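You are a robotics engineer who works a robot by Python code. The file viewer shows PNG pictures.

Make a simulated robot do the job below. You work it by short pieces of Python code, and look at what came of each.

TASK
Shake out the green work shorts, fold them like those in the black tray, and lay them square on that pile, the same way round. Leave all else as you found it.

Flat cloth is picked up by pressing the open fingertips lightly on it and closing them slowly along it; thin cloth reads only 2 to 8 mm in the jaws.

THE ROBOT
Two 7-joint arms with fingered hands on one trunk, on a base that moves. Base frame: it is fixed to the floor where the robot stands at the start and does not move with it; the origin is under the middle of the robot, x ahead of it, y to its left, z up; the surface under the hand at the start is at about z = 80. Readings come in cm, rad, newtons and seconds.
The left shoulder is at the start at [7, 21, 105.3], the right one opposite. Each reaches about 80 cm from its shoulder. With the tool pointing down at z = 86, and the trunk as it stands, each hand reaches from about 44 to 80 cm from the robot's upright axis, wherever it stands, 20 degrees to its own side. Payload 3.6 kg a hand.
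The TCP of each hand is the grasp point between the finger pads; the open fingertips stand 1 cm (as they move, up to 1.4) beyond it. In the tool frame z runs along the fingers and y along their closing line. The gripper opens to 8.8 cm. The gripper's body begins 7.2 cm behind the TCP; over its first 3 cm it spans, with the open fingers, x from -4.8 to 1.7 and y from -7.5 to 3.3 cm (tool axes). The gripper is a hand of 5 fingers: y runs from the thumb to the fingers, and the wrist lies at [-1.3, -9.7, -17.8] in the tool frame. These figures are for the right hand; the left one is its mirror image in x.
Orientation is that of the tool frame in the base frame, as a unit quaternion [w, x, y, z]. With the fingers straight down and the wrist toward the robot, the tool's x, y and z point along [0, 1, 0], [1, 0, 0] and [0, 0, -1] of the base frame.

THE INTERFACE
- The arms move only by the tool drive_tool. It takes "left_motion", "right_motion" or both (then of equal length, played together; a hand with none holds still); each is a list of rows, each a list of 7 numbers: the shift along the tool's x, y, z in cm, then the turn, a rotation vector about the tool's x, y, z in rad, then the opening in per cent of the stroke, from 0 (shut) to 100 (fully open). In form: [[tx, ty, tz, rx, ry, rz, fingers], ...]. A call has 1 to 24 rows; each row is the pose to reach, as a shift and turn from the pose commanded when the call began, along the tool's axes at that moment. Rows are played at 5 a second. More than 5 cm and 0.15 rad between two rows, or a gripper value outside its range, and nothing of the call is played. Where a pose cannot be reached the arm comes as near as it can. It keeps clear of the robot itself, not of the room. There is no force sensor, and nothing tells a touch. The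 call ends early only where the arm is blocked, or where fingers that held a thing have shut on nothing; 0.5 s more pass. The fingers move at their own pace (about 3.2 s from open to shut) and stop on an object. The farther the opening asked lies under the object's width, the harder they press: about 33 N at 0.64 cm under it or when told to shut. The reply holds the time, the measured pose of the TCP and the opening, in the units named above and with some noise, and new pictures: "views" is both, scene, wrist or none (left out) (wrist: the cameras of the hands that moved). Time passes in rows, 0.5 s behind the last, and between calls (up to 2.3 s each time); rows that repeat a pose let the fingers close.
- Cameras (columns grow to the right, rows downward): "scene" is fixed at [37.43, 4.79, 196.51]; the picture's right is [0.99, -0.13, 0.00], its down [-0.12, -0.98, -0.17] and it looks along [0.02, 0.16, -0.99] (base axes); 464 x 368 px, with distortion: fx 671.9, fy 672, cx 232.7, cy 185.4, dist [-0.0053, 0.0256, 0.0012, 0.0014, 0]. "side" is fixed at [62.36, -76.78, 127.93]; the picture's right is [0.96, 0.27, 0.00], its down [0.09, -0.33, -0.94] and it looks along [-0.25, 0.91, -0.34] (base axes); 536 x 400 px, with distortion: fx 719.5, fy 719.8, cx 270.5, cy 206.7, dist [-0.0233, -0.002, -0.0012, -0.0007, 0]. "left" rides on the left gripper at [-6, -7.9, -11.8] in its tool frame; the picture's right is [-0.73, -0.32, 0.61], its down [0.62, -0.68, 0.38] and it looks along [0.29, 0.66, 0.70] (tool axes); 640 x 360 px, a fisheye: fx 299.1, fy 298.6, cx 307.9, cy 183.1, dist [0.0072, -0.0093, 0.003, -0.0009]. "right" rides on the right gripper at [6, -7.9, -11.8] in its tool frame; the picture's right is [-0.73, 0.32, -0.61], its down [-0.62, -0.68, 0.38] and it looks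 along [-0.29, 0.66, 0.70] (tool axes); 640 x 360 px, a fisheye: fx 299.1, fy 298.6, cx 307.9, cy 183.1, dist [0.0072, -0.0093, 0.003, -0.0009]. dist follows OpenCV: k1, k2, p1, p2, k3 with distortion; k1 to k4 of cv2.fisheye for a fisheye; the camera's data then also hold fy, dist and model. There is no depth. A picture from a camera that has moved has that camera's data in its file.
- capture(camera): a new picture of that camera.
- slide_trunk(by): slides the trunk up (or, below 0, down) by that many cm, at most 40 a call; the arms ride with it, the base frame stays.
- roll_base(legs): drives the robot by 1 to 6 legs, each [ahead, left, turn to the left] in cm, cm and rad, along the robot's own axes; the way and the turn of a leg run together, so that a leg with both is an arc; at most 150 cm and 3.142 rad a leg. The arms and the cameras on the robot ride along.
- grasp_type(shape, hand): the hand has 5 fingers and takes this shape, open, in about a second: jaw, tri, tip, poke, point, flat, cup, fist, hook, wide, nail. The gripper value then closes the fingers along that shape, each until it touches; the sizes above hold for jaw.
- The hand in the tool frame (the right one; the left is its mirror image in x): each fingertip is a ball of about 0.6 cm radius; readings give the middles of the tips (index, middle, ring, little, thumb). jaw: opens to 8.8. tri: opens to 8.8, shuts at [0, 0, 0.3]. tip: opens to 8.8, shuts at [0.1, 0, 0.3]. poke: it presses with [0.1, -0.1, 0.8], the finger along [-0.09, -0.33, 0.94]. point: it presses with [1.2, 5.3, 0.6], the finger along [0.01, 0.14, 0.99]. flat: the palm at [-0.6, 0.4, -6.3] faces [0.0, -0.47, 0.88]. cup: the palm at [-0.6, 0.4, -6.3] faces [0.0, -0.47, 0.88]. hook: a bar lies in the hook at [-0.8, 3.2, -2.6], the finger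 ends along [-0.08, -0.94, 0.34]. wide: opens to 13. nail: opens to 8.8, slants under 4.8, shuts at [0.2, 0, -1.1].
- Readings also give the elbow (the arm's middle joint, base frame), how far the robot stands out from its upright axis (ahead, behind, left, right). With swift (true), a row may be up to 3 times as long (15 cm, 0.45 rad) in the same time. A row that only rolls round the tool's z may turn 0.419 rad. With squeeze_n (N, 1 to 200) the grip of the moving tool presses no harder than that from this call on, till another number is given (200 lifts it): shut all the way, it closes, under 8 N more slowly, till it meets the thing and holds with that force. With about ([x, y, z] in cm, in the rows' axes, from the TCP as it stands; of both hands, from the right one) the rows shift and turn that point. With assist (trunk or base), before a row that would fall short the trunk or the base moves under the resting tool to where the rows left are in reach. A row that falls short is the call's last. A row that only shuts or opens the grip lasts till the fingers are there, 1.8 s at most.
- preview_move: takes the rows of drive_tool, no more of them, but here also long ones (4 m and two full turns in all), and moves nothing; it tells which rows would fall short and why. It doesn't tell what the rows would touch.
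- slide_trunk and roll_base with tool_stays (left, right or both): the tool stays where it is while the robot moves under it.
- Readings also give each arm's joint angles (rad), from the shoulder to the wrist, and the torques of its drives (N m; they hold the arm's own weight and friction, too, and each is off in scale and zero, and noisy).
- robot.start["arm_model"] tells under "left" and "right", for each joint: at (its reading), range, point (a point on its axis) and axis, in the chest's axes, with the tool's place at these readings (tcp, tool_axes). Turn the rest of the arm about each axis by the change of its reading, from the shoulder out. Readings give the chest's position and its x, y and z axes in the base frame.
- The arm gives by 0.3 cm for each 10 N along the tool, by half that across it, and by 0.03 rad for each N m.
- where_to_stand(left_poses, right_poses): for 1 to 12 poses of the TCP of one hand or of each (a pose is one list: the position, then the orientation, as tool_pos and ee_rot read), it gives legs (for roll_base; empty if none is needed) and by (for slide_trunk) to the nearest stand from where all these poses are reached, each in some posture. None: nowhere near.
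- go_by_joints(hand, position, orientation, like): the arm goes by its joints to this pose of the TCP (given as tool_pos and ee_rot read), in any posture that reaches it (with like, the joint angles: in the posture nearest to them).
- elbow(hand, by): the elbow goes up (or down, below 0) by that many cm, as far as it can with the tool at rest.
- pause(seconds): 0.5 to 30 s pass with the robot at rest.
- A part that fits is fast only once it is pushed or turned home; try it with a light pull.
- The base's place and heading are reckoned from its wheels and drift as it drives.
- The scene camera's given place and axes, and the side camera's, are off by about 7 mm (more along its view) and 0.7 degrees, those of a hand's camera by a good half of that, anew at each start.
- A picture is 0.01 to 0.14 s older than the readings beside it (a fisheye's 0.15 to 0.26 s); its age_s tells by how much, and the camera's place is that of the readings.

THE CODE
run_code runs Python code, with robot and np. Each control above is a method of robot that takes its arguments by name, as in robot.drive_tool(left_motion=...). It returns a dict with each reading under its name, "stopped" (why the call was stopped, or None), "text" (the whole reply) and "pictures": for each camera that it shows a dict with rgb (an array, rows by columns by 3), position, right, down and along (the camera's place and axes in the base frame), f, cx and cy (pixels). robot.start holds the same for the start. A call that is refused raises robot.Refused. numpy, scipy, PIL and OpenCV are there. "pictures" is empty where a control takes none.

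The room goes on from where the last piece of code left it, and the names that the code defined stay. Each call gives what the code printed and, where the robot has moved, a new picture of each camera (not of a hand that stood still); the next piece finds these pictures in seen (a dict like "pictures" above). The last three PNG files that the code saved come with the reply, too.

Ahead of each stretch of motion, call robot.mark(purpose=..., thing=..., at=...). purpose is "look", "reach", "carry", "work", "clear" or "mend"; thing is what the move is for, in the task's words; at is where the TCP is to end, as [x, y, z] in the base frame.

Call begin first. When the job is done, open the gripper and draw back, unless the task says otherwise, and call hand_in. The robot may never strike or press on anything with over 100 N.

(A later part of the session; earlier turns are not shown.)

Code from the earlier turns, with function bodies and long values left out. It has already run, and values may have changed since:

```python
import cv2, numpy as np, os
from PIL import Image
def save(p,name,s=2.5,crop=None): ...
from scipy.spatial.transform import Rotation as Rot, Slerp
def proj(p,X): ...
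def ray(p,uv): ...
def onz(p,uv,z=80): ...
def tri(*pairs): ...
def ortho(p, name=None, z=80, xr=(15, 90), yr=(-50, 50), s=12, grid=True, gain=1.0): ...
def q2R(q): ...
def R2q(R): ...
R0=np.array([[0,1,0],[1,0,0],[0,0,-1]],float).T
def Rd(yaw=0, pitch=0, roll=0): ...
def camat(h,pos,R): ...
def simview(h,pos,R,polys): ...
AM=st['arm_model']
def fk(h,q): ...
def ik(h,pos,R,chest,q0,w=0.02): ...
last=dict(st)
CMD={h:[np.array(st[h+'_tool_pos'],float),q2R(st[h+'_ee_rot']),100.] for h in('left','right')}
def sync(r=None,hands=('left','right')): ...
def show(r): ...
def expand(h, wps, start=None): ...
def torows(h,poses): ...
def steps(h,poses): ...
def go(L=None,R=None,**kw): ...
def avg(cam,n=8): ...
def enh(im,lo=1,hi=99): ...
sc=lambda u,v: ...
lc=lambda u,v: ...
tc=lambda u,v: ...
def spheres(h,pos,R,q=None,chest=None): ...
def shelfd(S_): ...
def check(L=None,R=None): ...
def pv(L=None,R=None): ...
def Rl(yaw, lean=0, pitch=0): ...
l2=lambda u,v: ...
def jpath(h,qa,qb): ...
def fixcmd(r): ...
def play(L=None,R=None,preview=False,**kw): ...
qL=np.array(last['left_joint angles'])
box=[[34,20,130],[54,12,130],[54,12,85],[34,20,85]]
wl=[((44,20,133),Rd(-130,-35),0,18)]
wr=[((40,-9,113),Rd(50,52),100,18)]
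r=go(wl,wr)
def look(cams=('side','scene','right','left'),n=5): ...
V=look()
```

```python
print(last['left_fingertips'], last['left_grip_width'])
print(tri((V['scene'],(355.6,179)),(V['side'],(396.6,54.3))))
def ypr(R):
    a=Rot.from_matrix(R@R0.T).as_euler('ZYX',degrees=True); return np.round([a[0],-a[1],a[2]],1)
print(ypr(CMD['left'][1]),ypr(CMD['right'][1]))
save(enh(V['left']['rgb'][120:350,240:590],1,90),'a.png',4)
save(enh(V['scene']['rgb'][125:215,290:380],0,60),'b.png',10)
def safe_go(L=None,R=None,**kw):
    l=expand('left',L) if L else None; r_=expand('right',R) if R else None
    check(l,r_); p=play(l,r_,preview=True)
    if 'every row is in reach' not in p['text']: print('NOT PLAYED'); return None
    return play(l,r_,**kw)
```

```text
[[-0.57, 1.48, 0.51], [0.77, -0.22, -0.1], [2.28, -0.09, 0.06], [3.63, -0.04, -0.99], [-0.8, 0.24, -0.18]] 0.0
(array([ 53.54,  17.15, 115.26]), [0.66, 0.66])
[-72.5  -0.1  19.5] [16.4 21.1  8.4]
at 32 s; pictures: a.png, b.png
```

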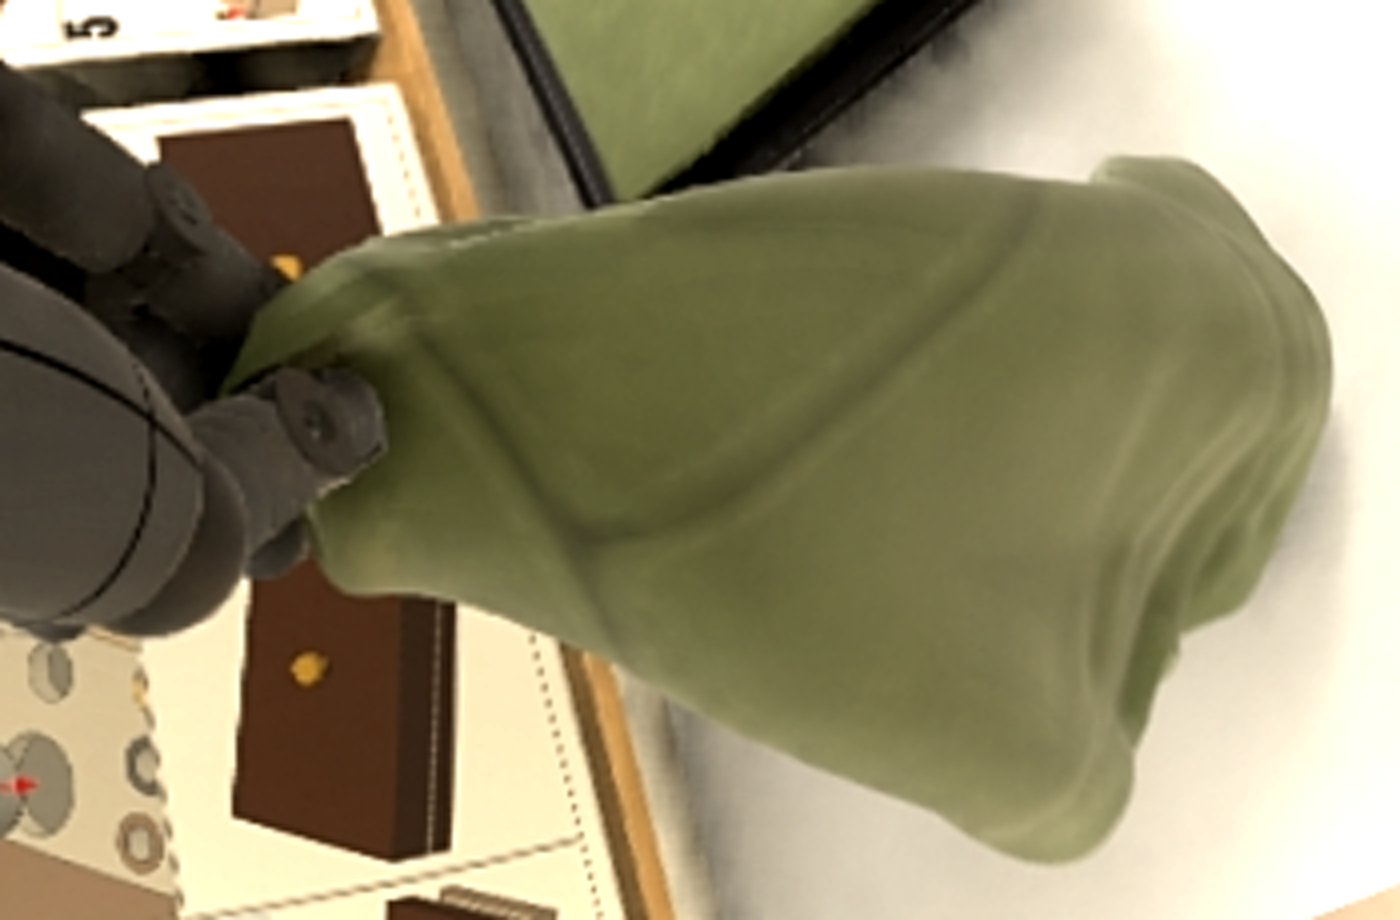

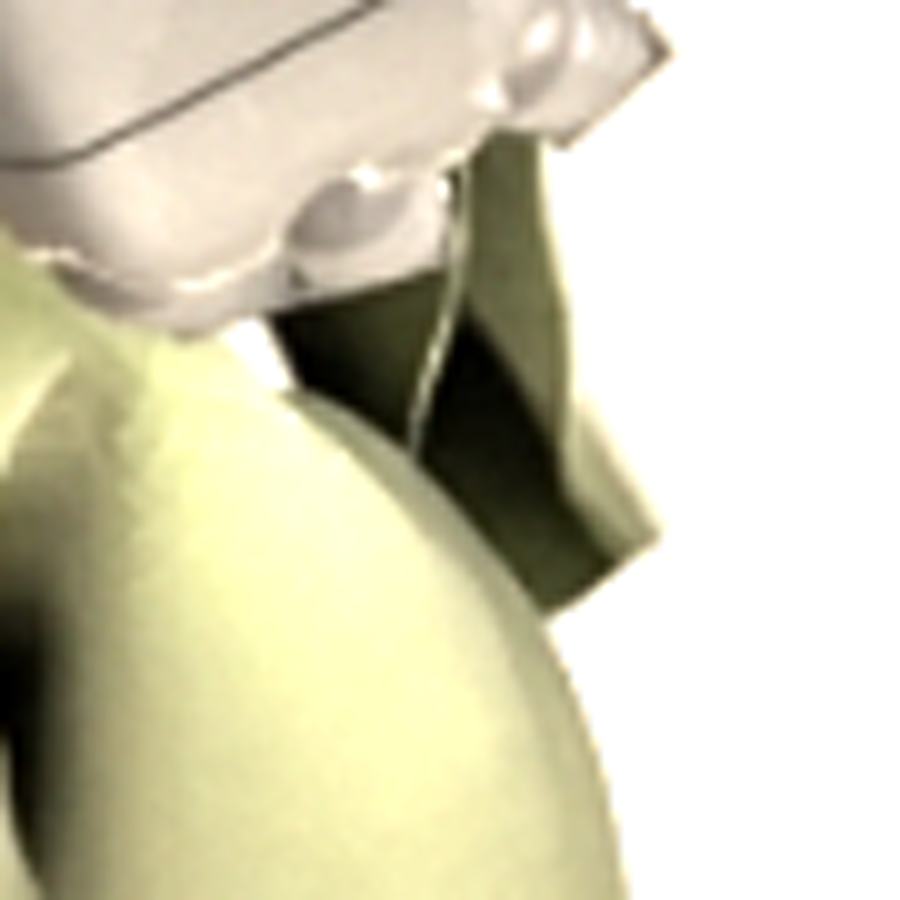

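```python
robot.mark(purpose='reach',thing='green work shorts (room for the right hand to reach the waistband)',at=[46.5,20,135])
r=robot.roll_base(legs=[[-12,12,0]],tool_stays='left'); last.update(r); sync(); show(r)
ch=np.array(last['chest position'])
for tgt in [(-85,60,0),(-85,60,20),(-100,50,0),(-70,70,0)]:
    q=np.array(last['left_joint angles']); ok=0
    for p,R,g in expand('left',[((44,18,134),Rd(*tgt),0,8)]):
        q,e=ik('left',p,R,ch,q,w=0.05); ok=max(ok,e)
    print(tgt,'err %.2f'%ok,q.round(2),'shelf %.1f'%shelfd(spheres('left',p,R,q,ch)))
```

```text
t 36.3 stopped: None
left [46.7, 19.52, 135.03] cmd [ 46.7   19.52 135.03] angerr 0.000 w 0.0 q [1.85, 0.572, -1.304, 1.44, 1.7, -1.293, -0.443] elb [21.3, 46.9, 139.5] tq [14.26, -0.51, 6.47, -0.99, 0.01, 0.86, -0.06]
right [31.3, -9.77, 115.65] cmd [ 31.3   -9.77 115.65] angerr 0.000 w 8.77 q [2.107, 1.545, -2.238, 2.519, 0.693, -0.691, 1.117] elb [-1.4, -39.9, 131.3] tq [5.3, -3.89, 5.83, 0.15, -0.12, 0.59, 0.08]
chest [-11.51, 11.65, 131.26] base [-11.72, 11.75, -0.003]
(-85, 60, 0) err 0.00 [ 1.12  0.64 -0.71  1.45  2.47 -0.97 -1.06] shelf 11.2
(-85, 60, 20) err 0.00 [ 1.02  0.77 -0.7   1.76  2.23 -0.56 -1.01] shelf 13.6
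(-100, 50, 0) err 0.00 [ 1.34  0.5  -0.82  1.1   2.49 -1.39 -1.11] shelf 6.0
(-70, 70, 0) err 0.00 [ 0.88  0.68 -0.57  1.72  2.35 -0.58 -1.05] shelf 12.8
at 36 s; pictures: scene, right, left, side
```

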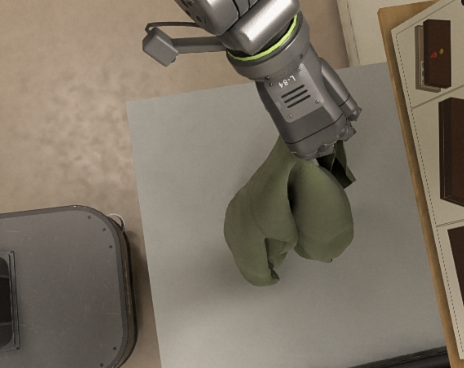

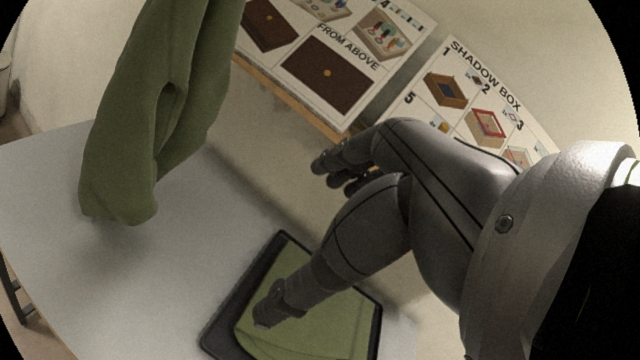

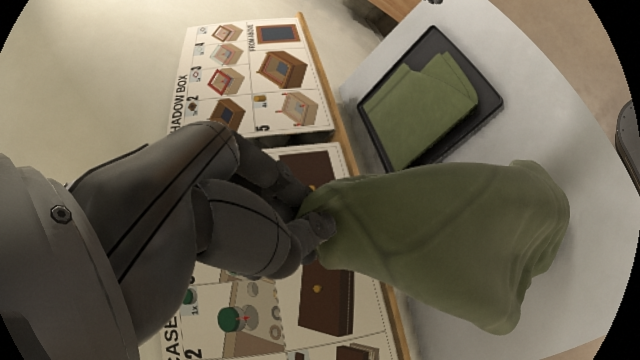

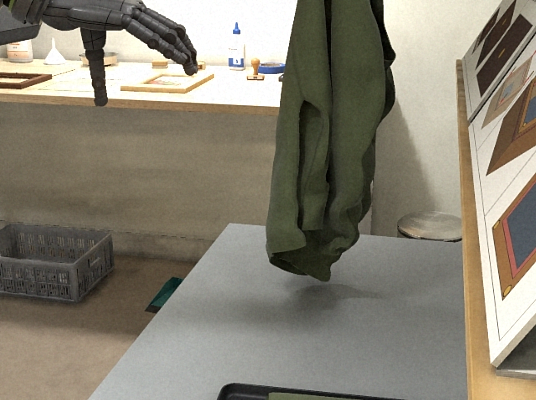

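```python
robot.mark(purpose='reach',thing='green work shorts (second hand to the waistband)',at=[39,-5,114])
wl=[((42,21,134),Rd(-88,60,3),0,12)]
wr=[((39,-5,114),Rd(62,55),100,12)]
r=safe_go(wl,wr)
if r:
    robot.pause(seconds=1.0)
    V=look()
    save(enh(V['side']['rgb'][0:330,160:460],1,80),'a.png',3.5); save(enh(V['right']['rgb'],1,80),'b.png',2.2)
    save(enh(V['scene']['rgb'][40:368,120:420],0.5,80),'c.png',3.2)
```

```text
left shelf [10.1, 10.5, 10.9, 11.3, 11.7, 12.1, 12.4, 12.8, 13.1, 13.3, 13.3, 13.0] body over table 49.0 ikerr 0.00
right shelf [24.0, 23.4, 22.8, 22.2, 21.7, 21.2, 20.7, 20.2, 19.8, 19.3, 18.9, 18.5] body over table 30.8 ikerr 0.00
arm-arm [28.9, 28.4, 28.1, 27.8, 27.6, 27.4, 27.3, 27.3, 27.3, 27.3, 27.5, 27.0]
{'left': (12, (np.float64(0.42), 0.096)), 'right': (12, (np.float64(0.77), 0.077))}
every row is in reach
left fingertips at the last pose, as now bent (base frame): [[41.4, 19.9, 134.9], [42.7, 21.3, 133.8], [44.2, 21.3, 134.0], [45.5, 22.2, 134.6], [41.0, 20.9, 134.4]]
right fingertips at the last pose, as now bent (base frame): [[39.9, -2.1, 117.9], [41.2, -2.6, 118.0], [42.4, -3.5, 118.1], [42.8, -5.3, 118.9], [37.7, -7.4, 109.9]]
t 40.2 stopped: None
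left [42.03, 21.09, 134.02] cmd [ 42.  21. 134.] angerr 0.004 w 0.0 q [1.079, 0.752, -0.682, 1.541, 2.536, -0.983, -1.096] elb [17.2, 52.3, 122.0] tq [13.56, 2.44, 5.83, 2.01, 1.01, 0.65, 0.04]
right [38.97, -4.97, 114.0] cmd [ 39.  -5. 114.] angerr 0.003 w 8.77 q [0.532, 1.138, -0.768, 1.85, -0.215, 0.534, 1.363] elb [4.3, -36.4, 119.6] tq [9.08, 6.86, 6.68, 2.1, 0.67, 0.21, 0.08]
chest [-11.49, 11.68, 131.2] base [-11.73, 11.75, -0.003]
at 42 s; pictures: scene, right, left, side, a.png, b.png, c.png
```

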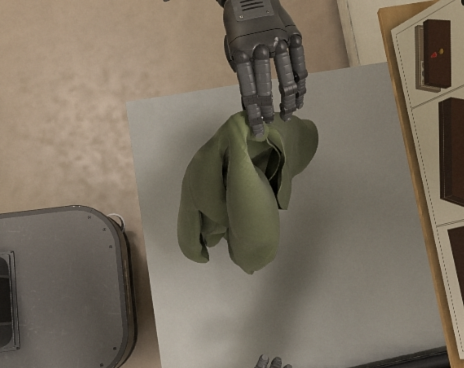

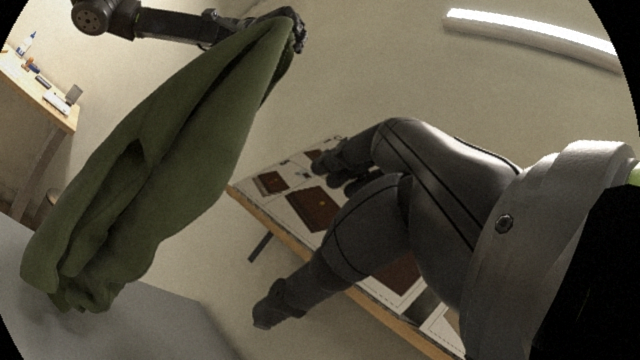

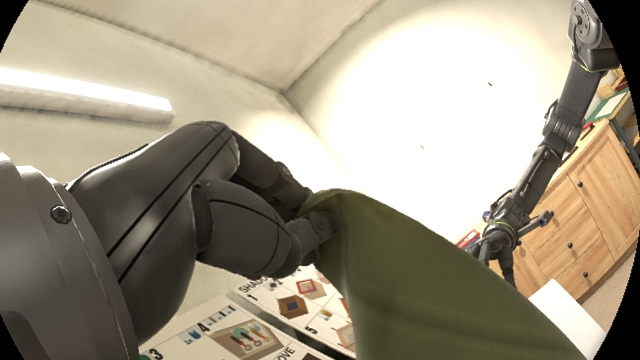

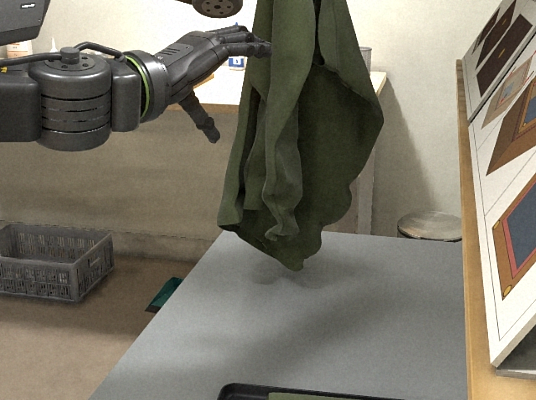

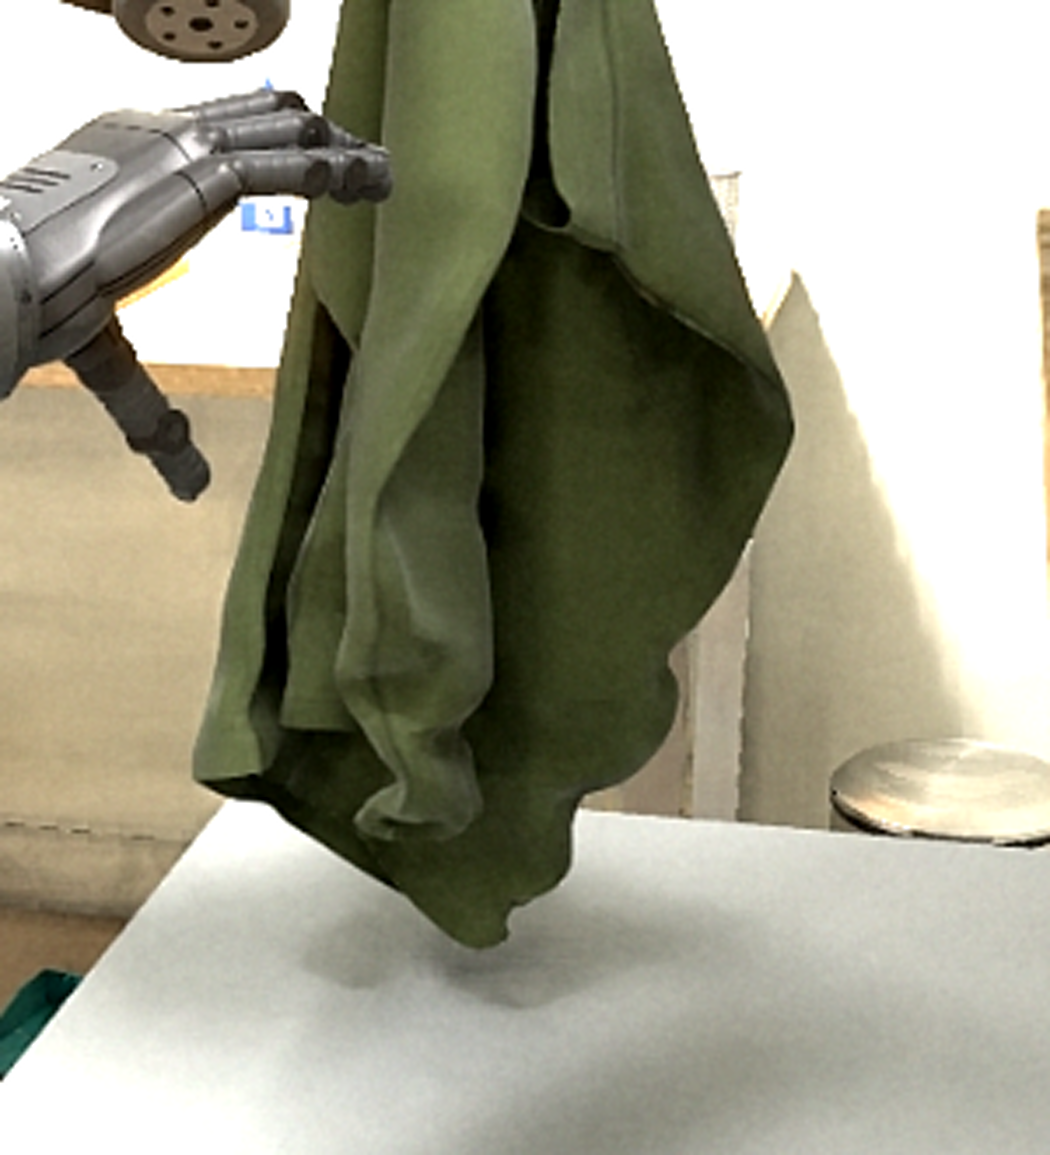

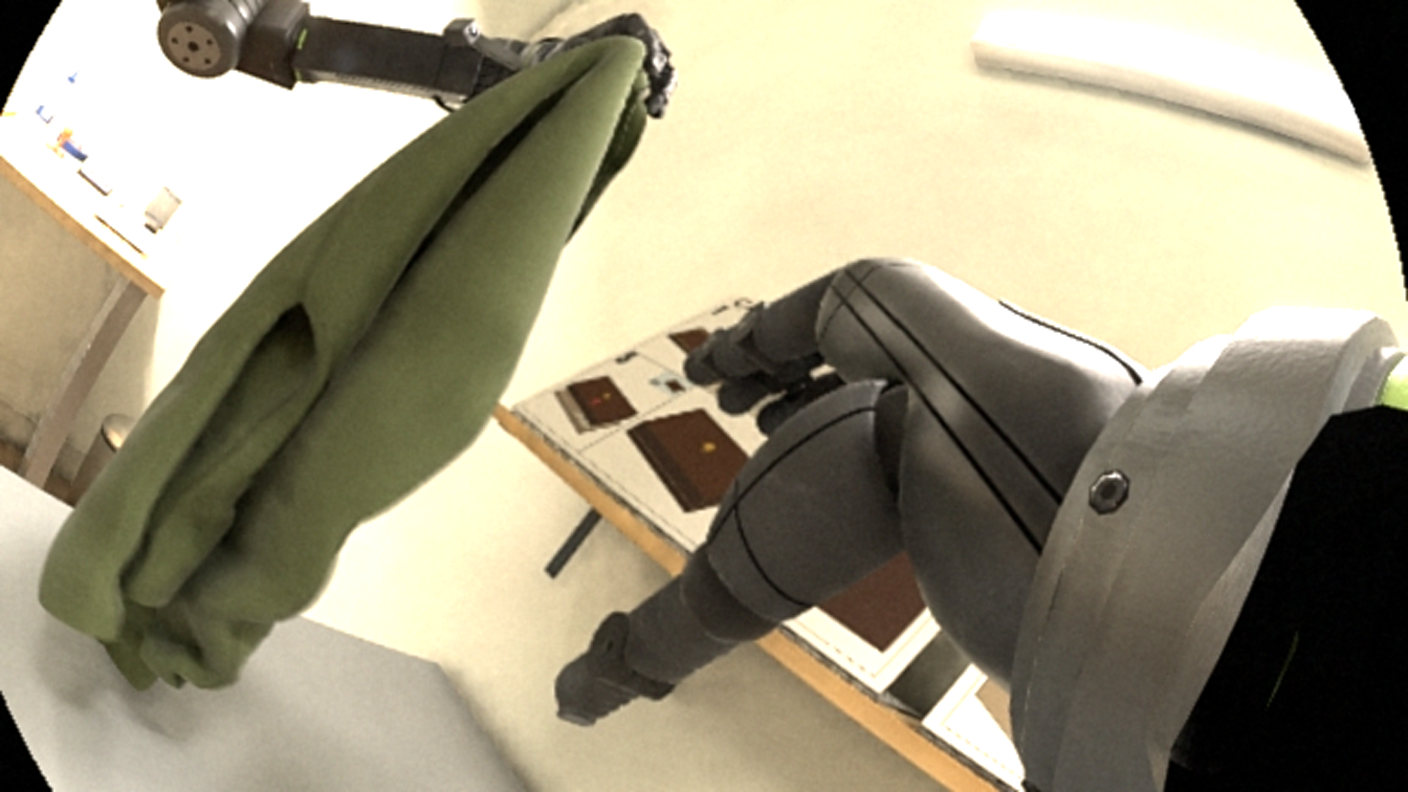

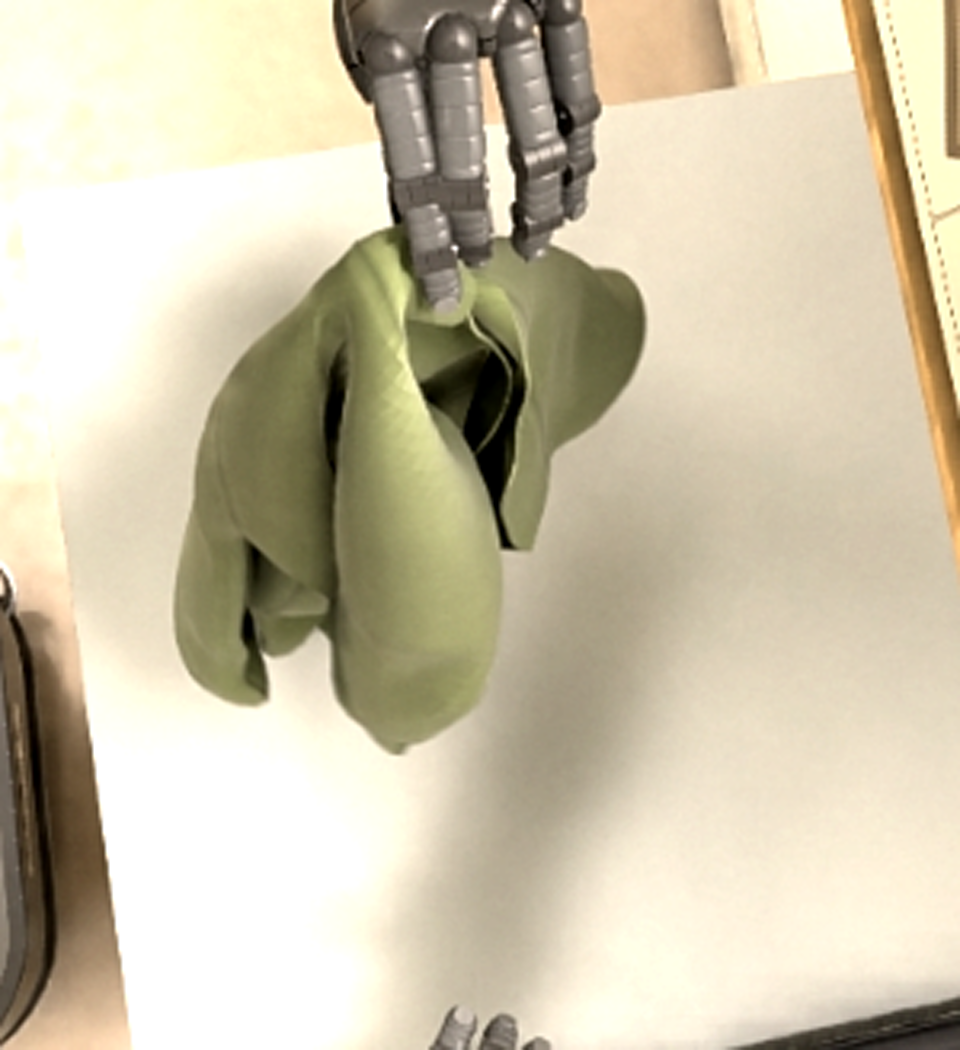

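```python
def tips(h):
    R=q2R(last[h+'_ee_rot']); return np.array(last[h+'_tool_pos'])+np.array(last[h+'_fingertips'])@R.T
def zoom(p,crop,s,pts=(),lo=0.5,hi=85):
    im=cv2.resize(np.ascontiguousarray(enh(p['rgb'][crop[1]:crop[3],crop[0]:crop[2]],lo,hi)),None,fx=s,fy=s,interpolation=cv2.INTER_CUBIC)
    for X in pts:
        u=(proj(p,X)-np.array(crop[:2])+0.5)*s; cv2.circle(im,(int(u[0]),int(u[1])),4,(255,0,0),-1)
    return im
def Z(crop,s): return lambda u,v:(crop[0]+u/s-0.5,crop[1]+v/s-0.5)
V['side']=avg('side',12);V['scene']=avg('scene',12)
tp=np.r_[tips('left'),tips('right')]
Image.fromarray(zoom(V['side'],(190,0,400,160),6.5,tp)).save('a.png')
Image.fromarray(zoom(V['scene'],(220,90,330,230),7,tp)).save('b.png')
Image.fromarray(zoom(V['scene'],(230,330,330,368),7,tp)).save('c.png')
print(tri((V['scene'],(285.3,211)),(V['side'],(321.4,63.4))),tri((V['scene'],(277.5,210.5)),(V['side'],(311,62))),tri((V['scene'],(319,138)),(V['side'],(385,120))))
```

```text
(array([ 44.46,  14.38, 114.09]), [0.77, 0.77]) (array([ 43.3 ,  14.48, 114.22]), [0.98, 0.98]) (array([ 51.58,  25.15, 104.8 ]), [0.62, 0.62])
at 42 s; pictures: a.png, b.png, c.png
```

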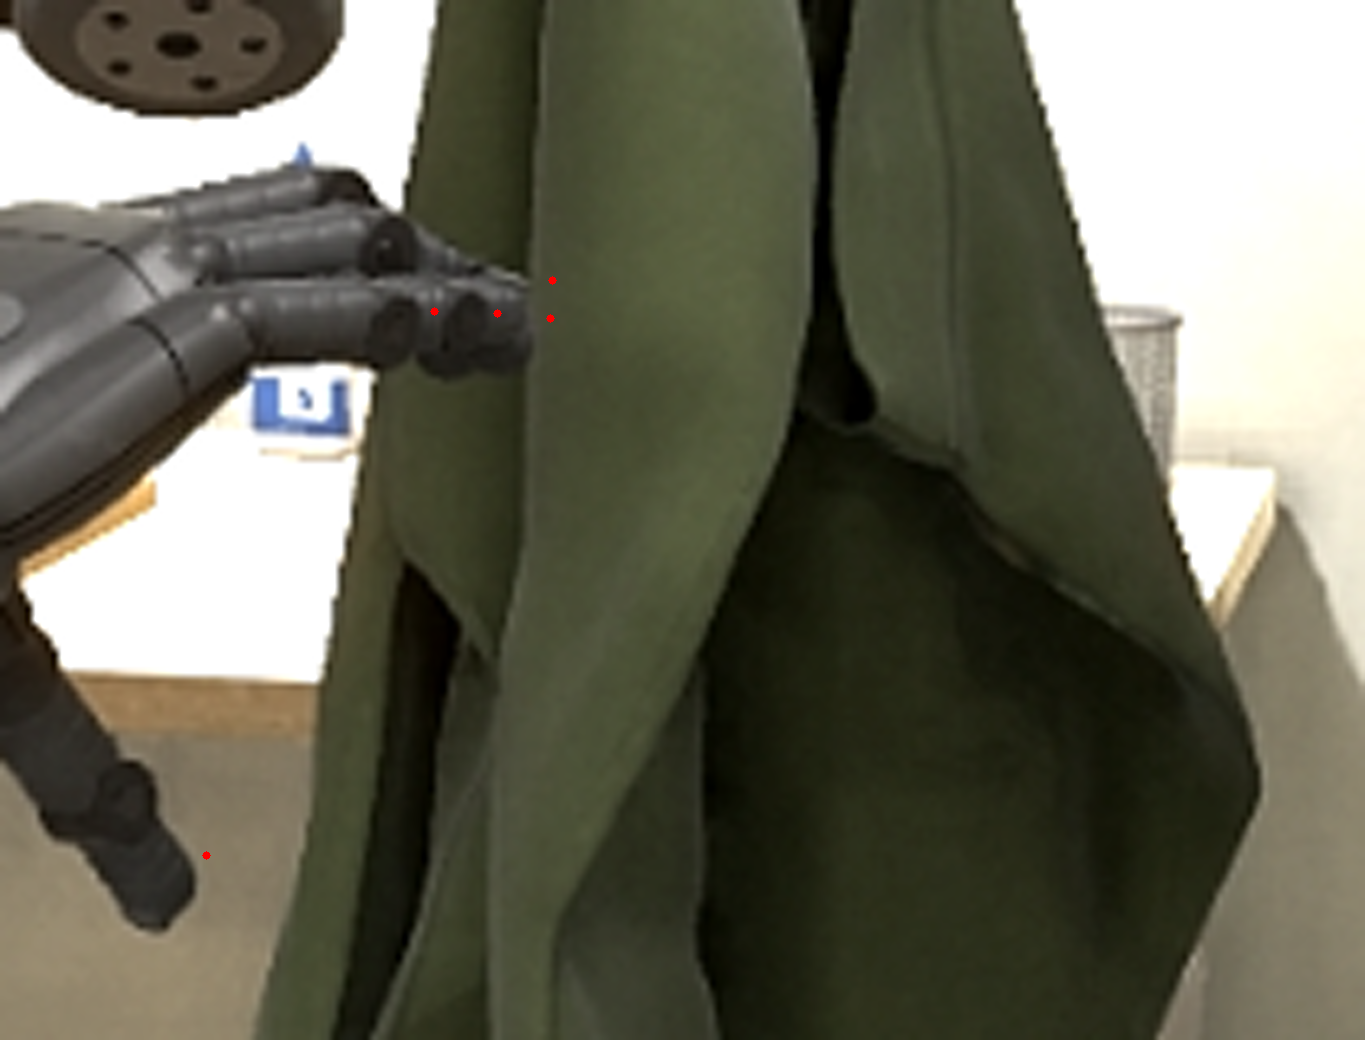

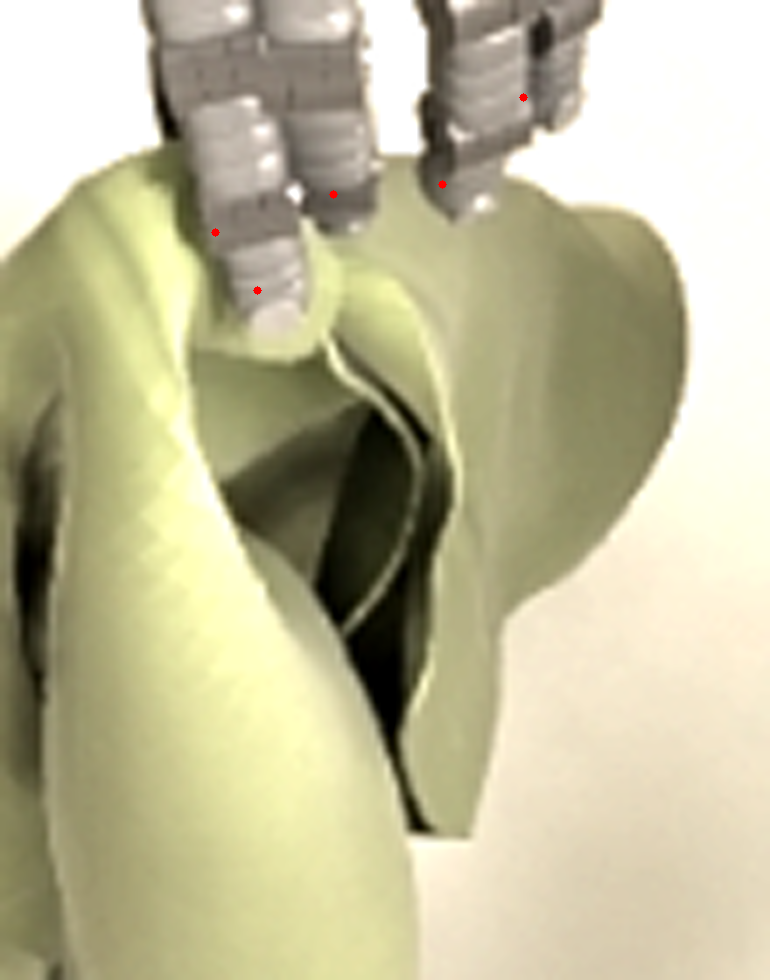

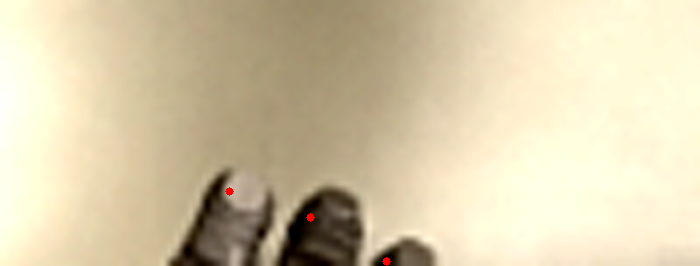

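```python
OFF={'side':[-8.0,4.6],'scene':[2.0,1.2]}
_avg=avg
def avg(cam,n=8):
    p=_avg(cam,n)
    if cam in OFF: p['cx']+=OFF[cam][0]; p['cy']+=OFF[cam][1]
    return p
V=look(n=6)
print(tri((V['scene'],(285.3,209)),(V['side'],(324,64.5))),tri((V['scene'],(278.5,208.5)),(V['side'],(314,63))))
def Rzy(z,y):
    z=np.array(z,float); z/=np.linalg.norm(z); y=np.array(y,float); y-=z*(y@z); y/=np.linalg.norm(y); return np.stack([np.cross(y,z),y,z],1)
def az(a,e=0): a,e=np.radians([a,e]); return np.array([np.cos(a)*np.cos(e),np.sin(a)*np.cos(e),np.sin(e)])
Rg=Rzy(az(103),az(13))
robot.mark(purpose='reach',thing='green work shorts (waistband corner)',at=[46,17,116.3])
r=safe_go(R=[((48,7,116.3),Rg,50,13)])
if r:
    V=look()
    tp=np.r_[tips('left'),tips('right')]
    Image.fromarray(zoom(V['side'],(230,0,440,160),6,tp)).save('a.png')
    Image.fromarray(zoom(V['scene'],(210,100,370,300),5,tp)).save('b.png')
    Image.fromarray(zoom(V['right'],(0,0,640,360),2.2,tp)).save('c.png')
```

```text
(array([ 44.97,  14.94, 114.39]), [0.03, 0.03]) (array([ 43.89,  15.03, 114.55]), [0.27, 0.27])
right shelf [17.2, 15.9, 14.7, 13.6, 12.5, 11.5, 10.6, 9.8, 9.1, 8.4, 7.9, 7.4, 7.0] body over table 29.5 ikerr 0.00
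arm-arm [26.2, 25.4, 24.8, 24.2, 23.6, 23.2, 22.8, 22.4, 22.1, 21.9, 21.7, 21.5, 20.8]
{'right': (13, (np.float64(1.17), 0.121))}
every row is in reach
right fingertips at the last pose, as now bent (base frame): [[52.7, 8.4, 116.8], [52.8, 8.5, 115.4], [52.9, 8.2, 114.0], [53.0, 6.6, 112.7], [43.1, 6.0, 116.3]]
t 45.1 stopped: None
left [42.04, 21.15, 133.99] cmd [ 42.  21. 134.] angerr 0.002 w 0.0 q [1.077, 0.754, -0.682, 1.548, 2.536, -0.979, -1.093] elb [17.1, 52.3, 122.0] tq [13.42, 3.12, 6.0, 2.05, 1.08, 0.69, 0.0]
right [48.05, 7.14, 116.3] cmd [ 48.    7.  116.3] angerr 0.004 w 4.33 q [1.143, 0.724, -1.41, 1.381, 0.044, 0.527, 2.756] elb [17.9, -27.6, 121.3] tq [13.41, 2.47, 7.11, 1.83, 0.61, 0.32, 0.05]
chest [-11.36, 11.76, 131.2] base [-11.72, 11.75, -0.003]
at 45 s; pictures: scene, right, side, a.png, b.png, c.png
```

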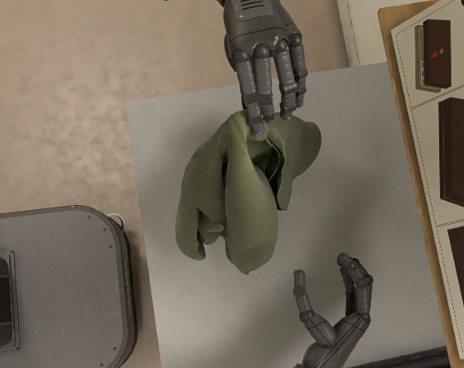

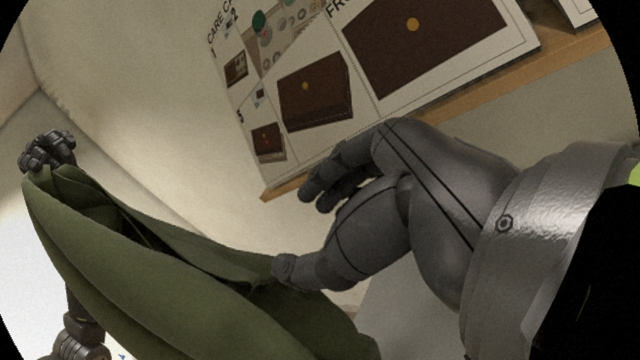

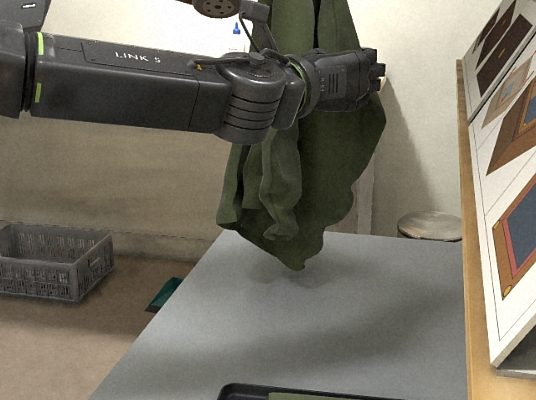

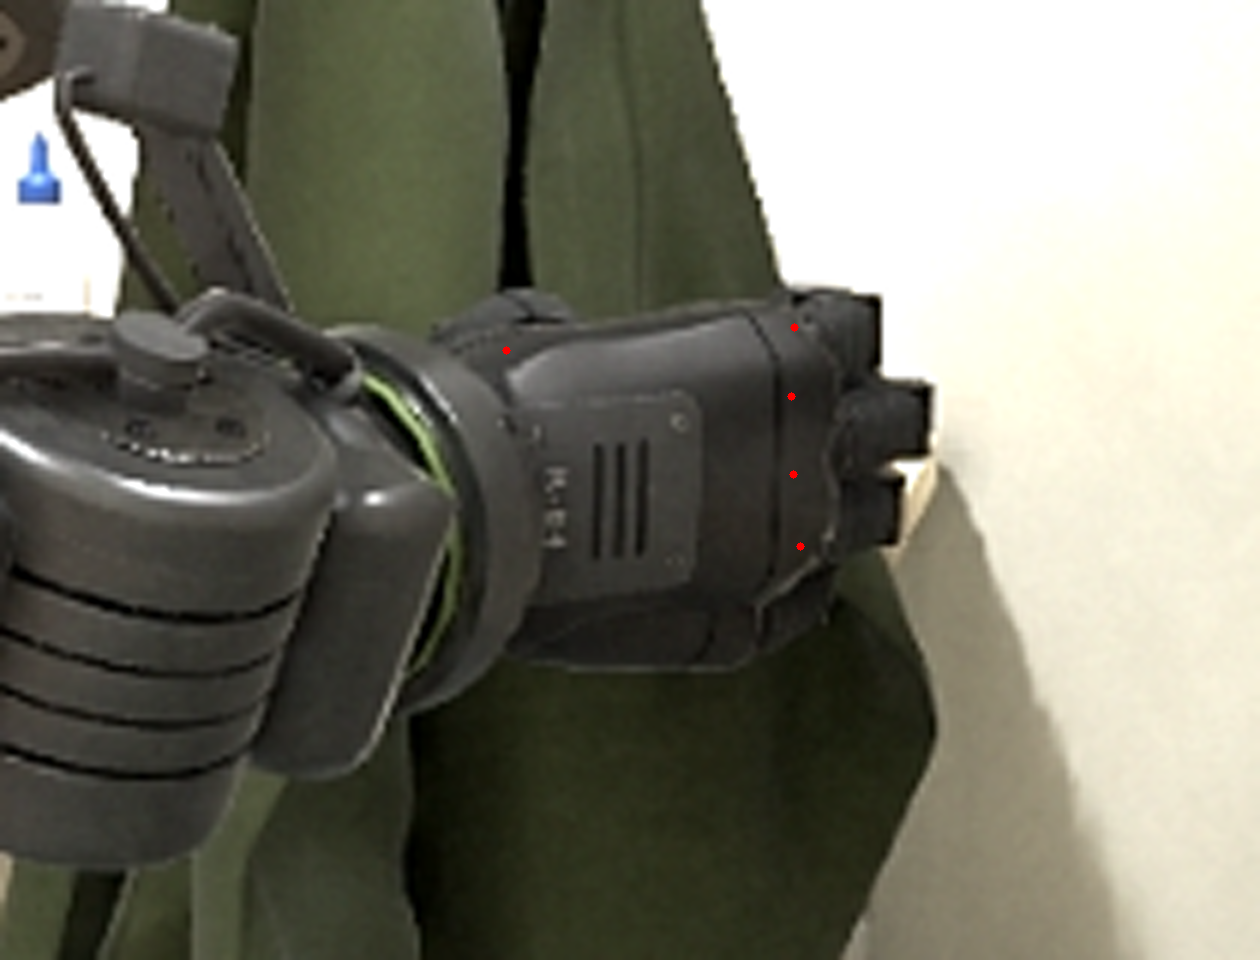

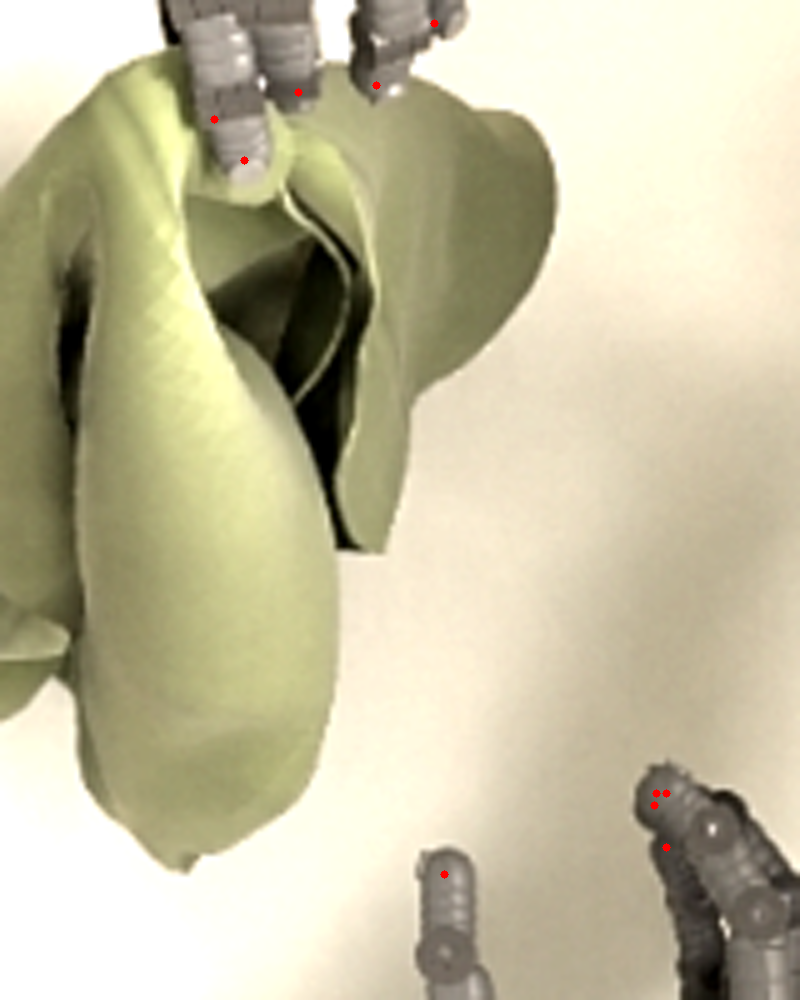

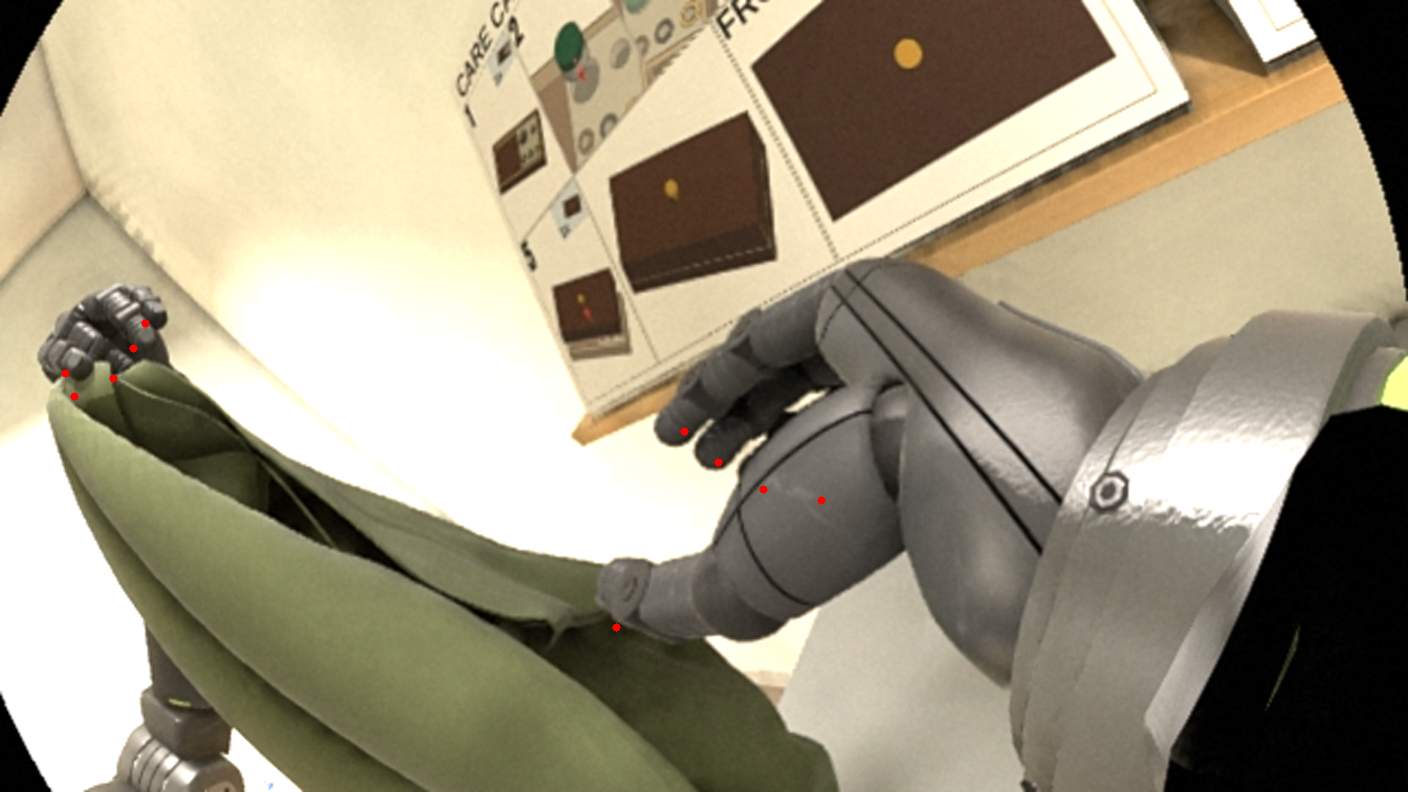

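```python
OFF['right']=[-3.5,-3.5]
r=safe_go(R=[((46.9,12,113),None,50,3),((46.0,17.2,112.9),None,50,3),((46.0,17.6,116.2),None,50,3)])
if r:
    V=look()
    tp=np.r_[tips('left'),tips('right')]
    Image.fromarray(zoom(V['scene'],(210,100,370,300),5,tp)).save('b.png')
    Image.fromarray(zoom(V['right'],(100,100,460,360),3.6,tp,hi=70)).save('c.png')
```

```text
right shelf [7.3, 7.6, 7.9, 8.2, 8.4, 8.7, 8.7, 8.7, 8.7] body over table 26.1 ikerr 0.00
arm-arm [20.2, 19.8, 19.6, 18.6, 17.8, 17.0, 16.0, 14.9, 13.9]
{'right': (9, (np.float64(2.03), 0.0))}
every row is in reach
right fingertips at the last pose, as now bent (base frame): [[48.6, 18.6, 116.7], [48.6, 18.6, 115.3], [48.7, 18.3, 113.9], [49.1, 17.4, 112.6], [43.2, 17.2, 116.2]]
t 47.5 stopped: None
left [42.04, 21.18, 133.98] cmd [ 42.  21. 134.] angerr 0.002 w 0.0 q [1.077, 0.754, -0.682, 1.546, 2.536, -0.979, -1.093] elb [17.1, 52.3, 122.0] tq [14.01, 2.68, 5.75, 1.98, 1.06, 0.68, 0.09]
right [46.0, 17.73, 116.19] cmd [ 46.   17.6 116.2] angerr 0.004 w 4.37 q [1.121, 0.545, -1.408, 1.461, 0.07, 0.274, 2.677] elb [20.2, -22.8, 119.6] tq [14.38, 0.5, 6.74, 2.19, 0.51, 0.56, 0.05]
chest [-11.37, 11.8, 131.2] base [-11.72, 11.75, -0.003]
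at 48 s; pictures: scene, right, side, b.png, c.png
```

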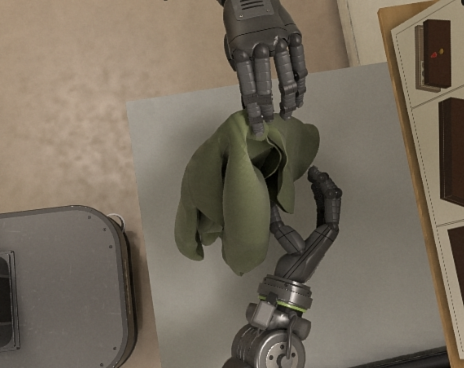

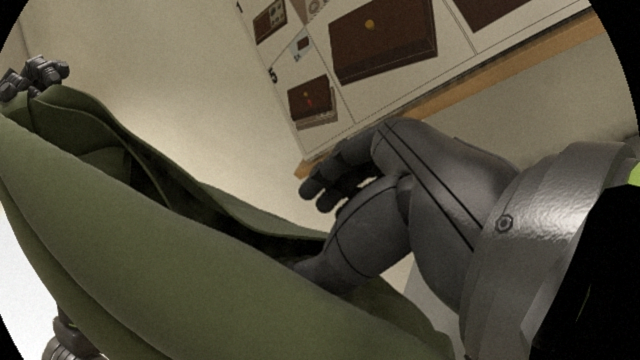

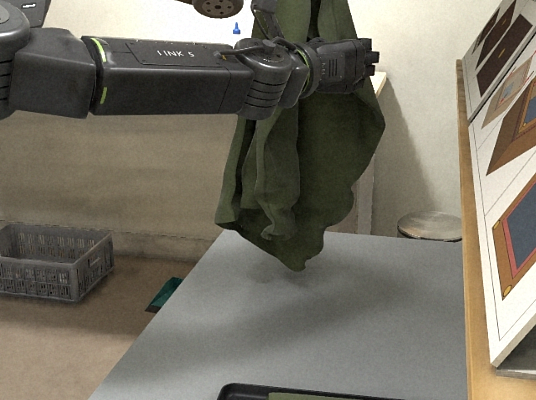

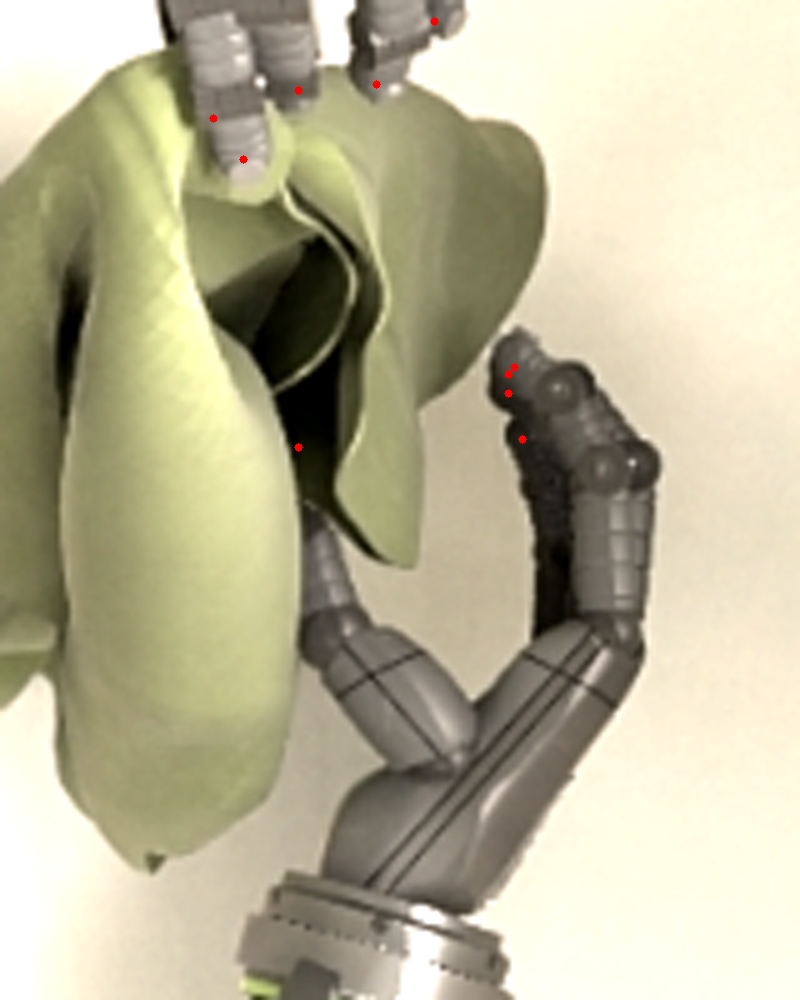

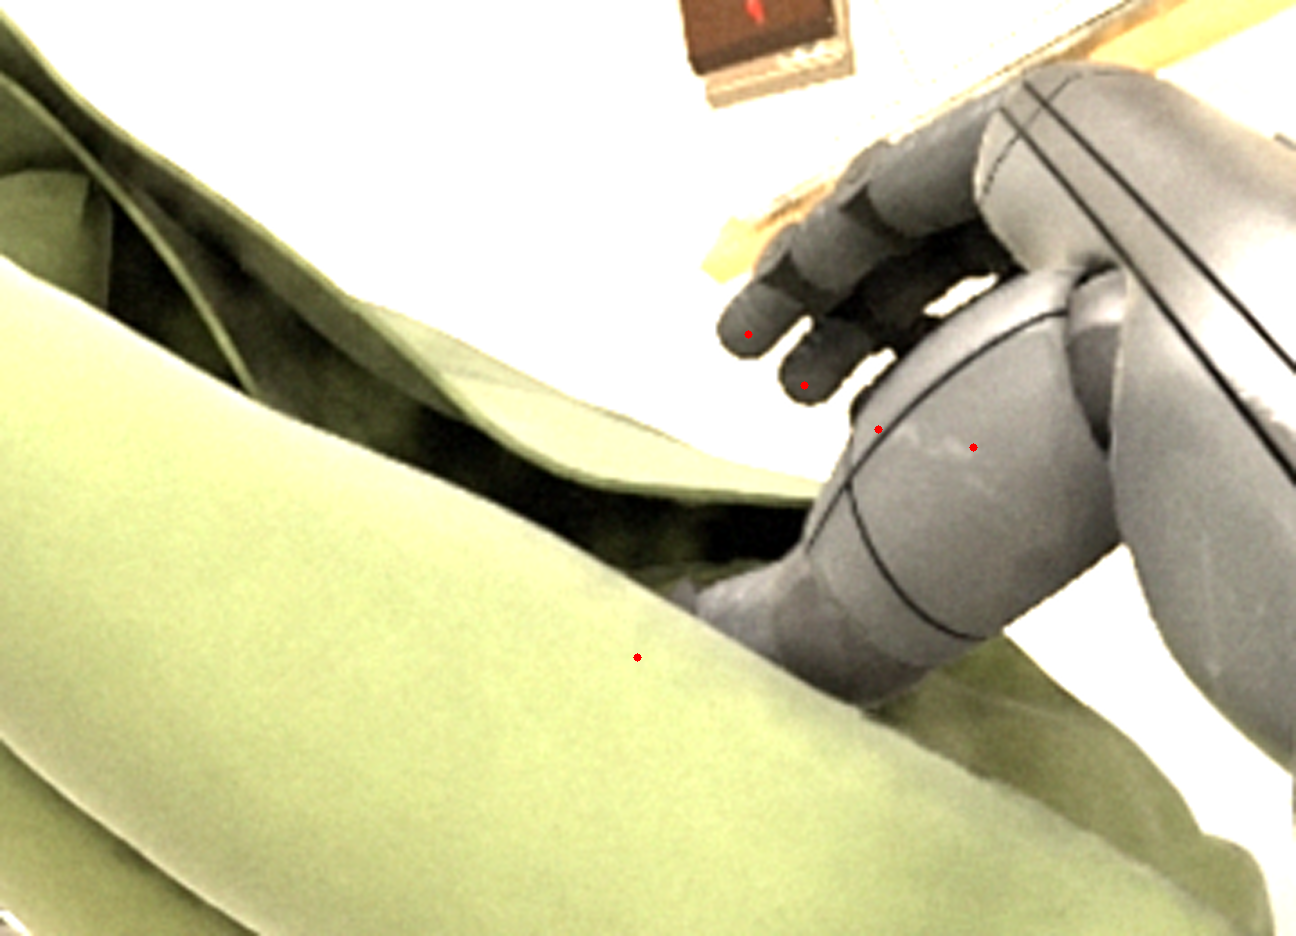

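```python
r=go(R=[((45.6,17.4,116.9),None,35,3),(None,None,0,5),(None,None,0,4)])
print(r['right_fingertips'])
V=look()
tp=np.r_[tips('left'),tips('right')]
Image.fromarray(zoom(V['scene'],(210,100,370,300),5,tp)).save('b.png')
Image.fromarray(zoom(V['right'],(100,100,460,360),3.6,tp,hi=85)).save('c.png')
```

```text
t 51.8 stopped: None
left [42.04, 21.17, 133.98] cmd [ 42.  21. 134.] angerr 0.002 w 0.0 q [1.077, 0.754, -0.682, 1.546, 2.536, -0.979, -1.093] elb [17.1, 52.3, 122.0] tq [13.59, 2.53, 6.25, 2.12, 1.0, 0.7, 0.0]
right [45.61, 17.55, 116.86] cmd [ 45.6  17.4 116.9] angerr 0.003 w 0.66 q [1.133, 0.562, -1.414, 1.496, 0.075, 0.257, 2.688] elb [20.1, -23.3, 120.0] tq [13.88, 1.38, 7.13, 1.95, 0.43, 0.45, 0.05]
chest [-11.37, 11.79, 131.2] base [-11.72, 11.75, -0.003]
[[0.61, 1.35, 0.39], [-0.98, 0.78, 0.12], [-2.31, 0.58, 0.0], [-3.57, 0.76, -1.02], [0.16, 0.49, -0.32]]
at 52 s; pictures: scene, right, side, b.png, c.png
```

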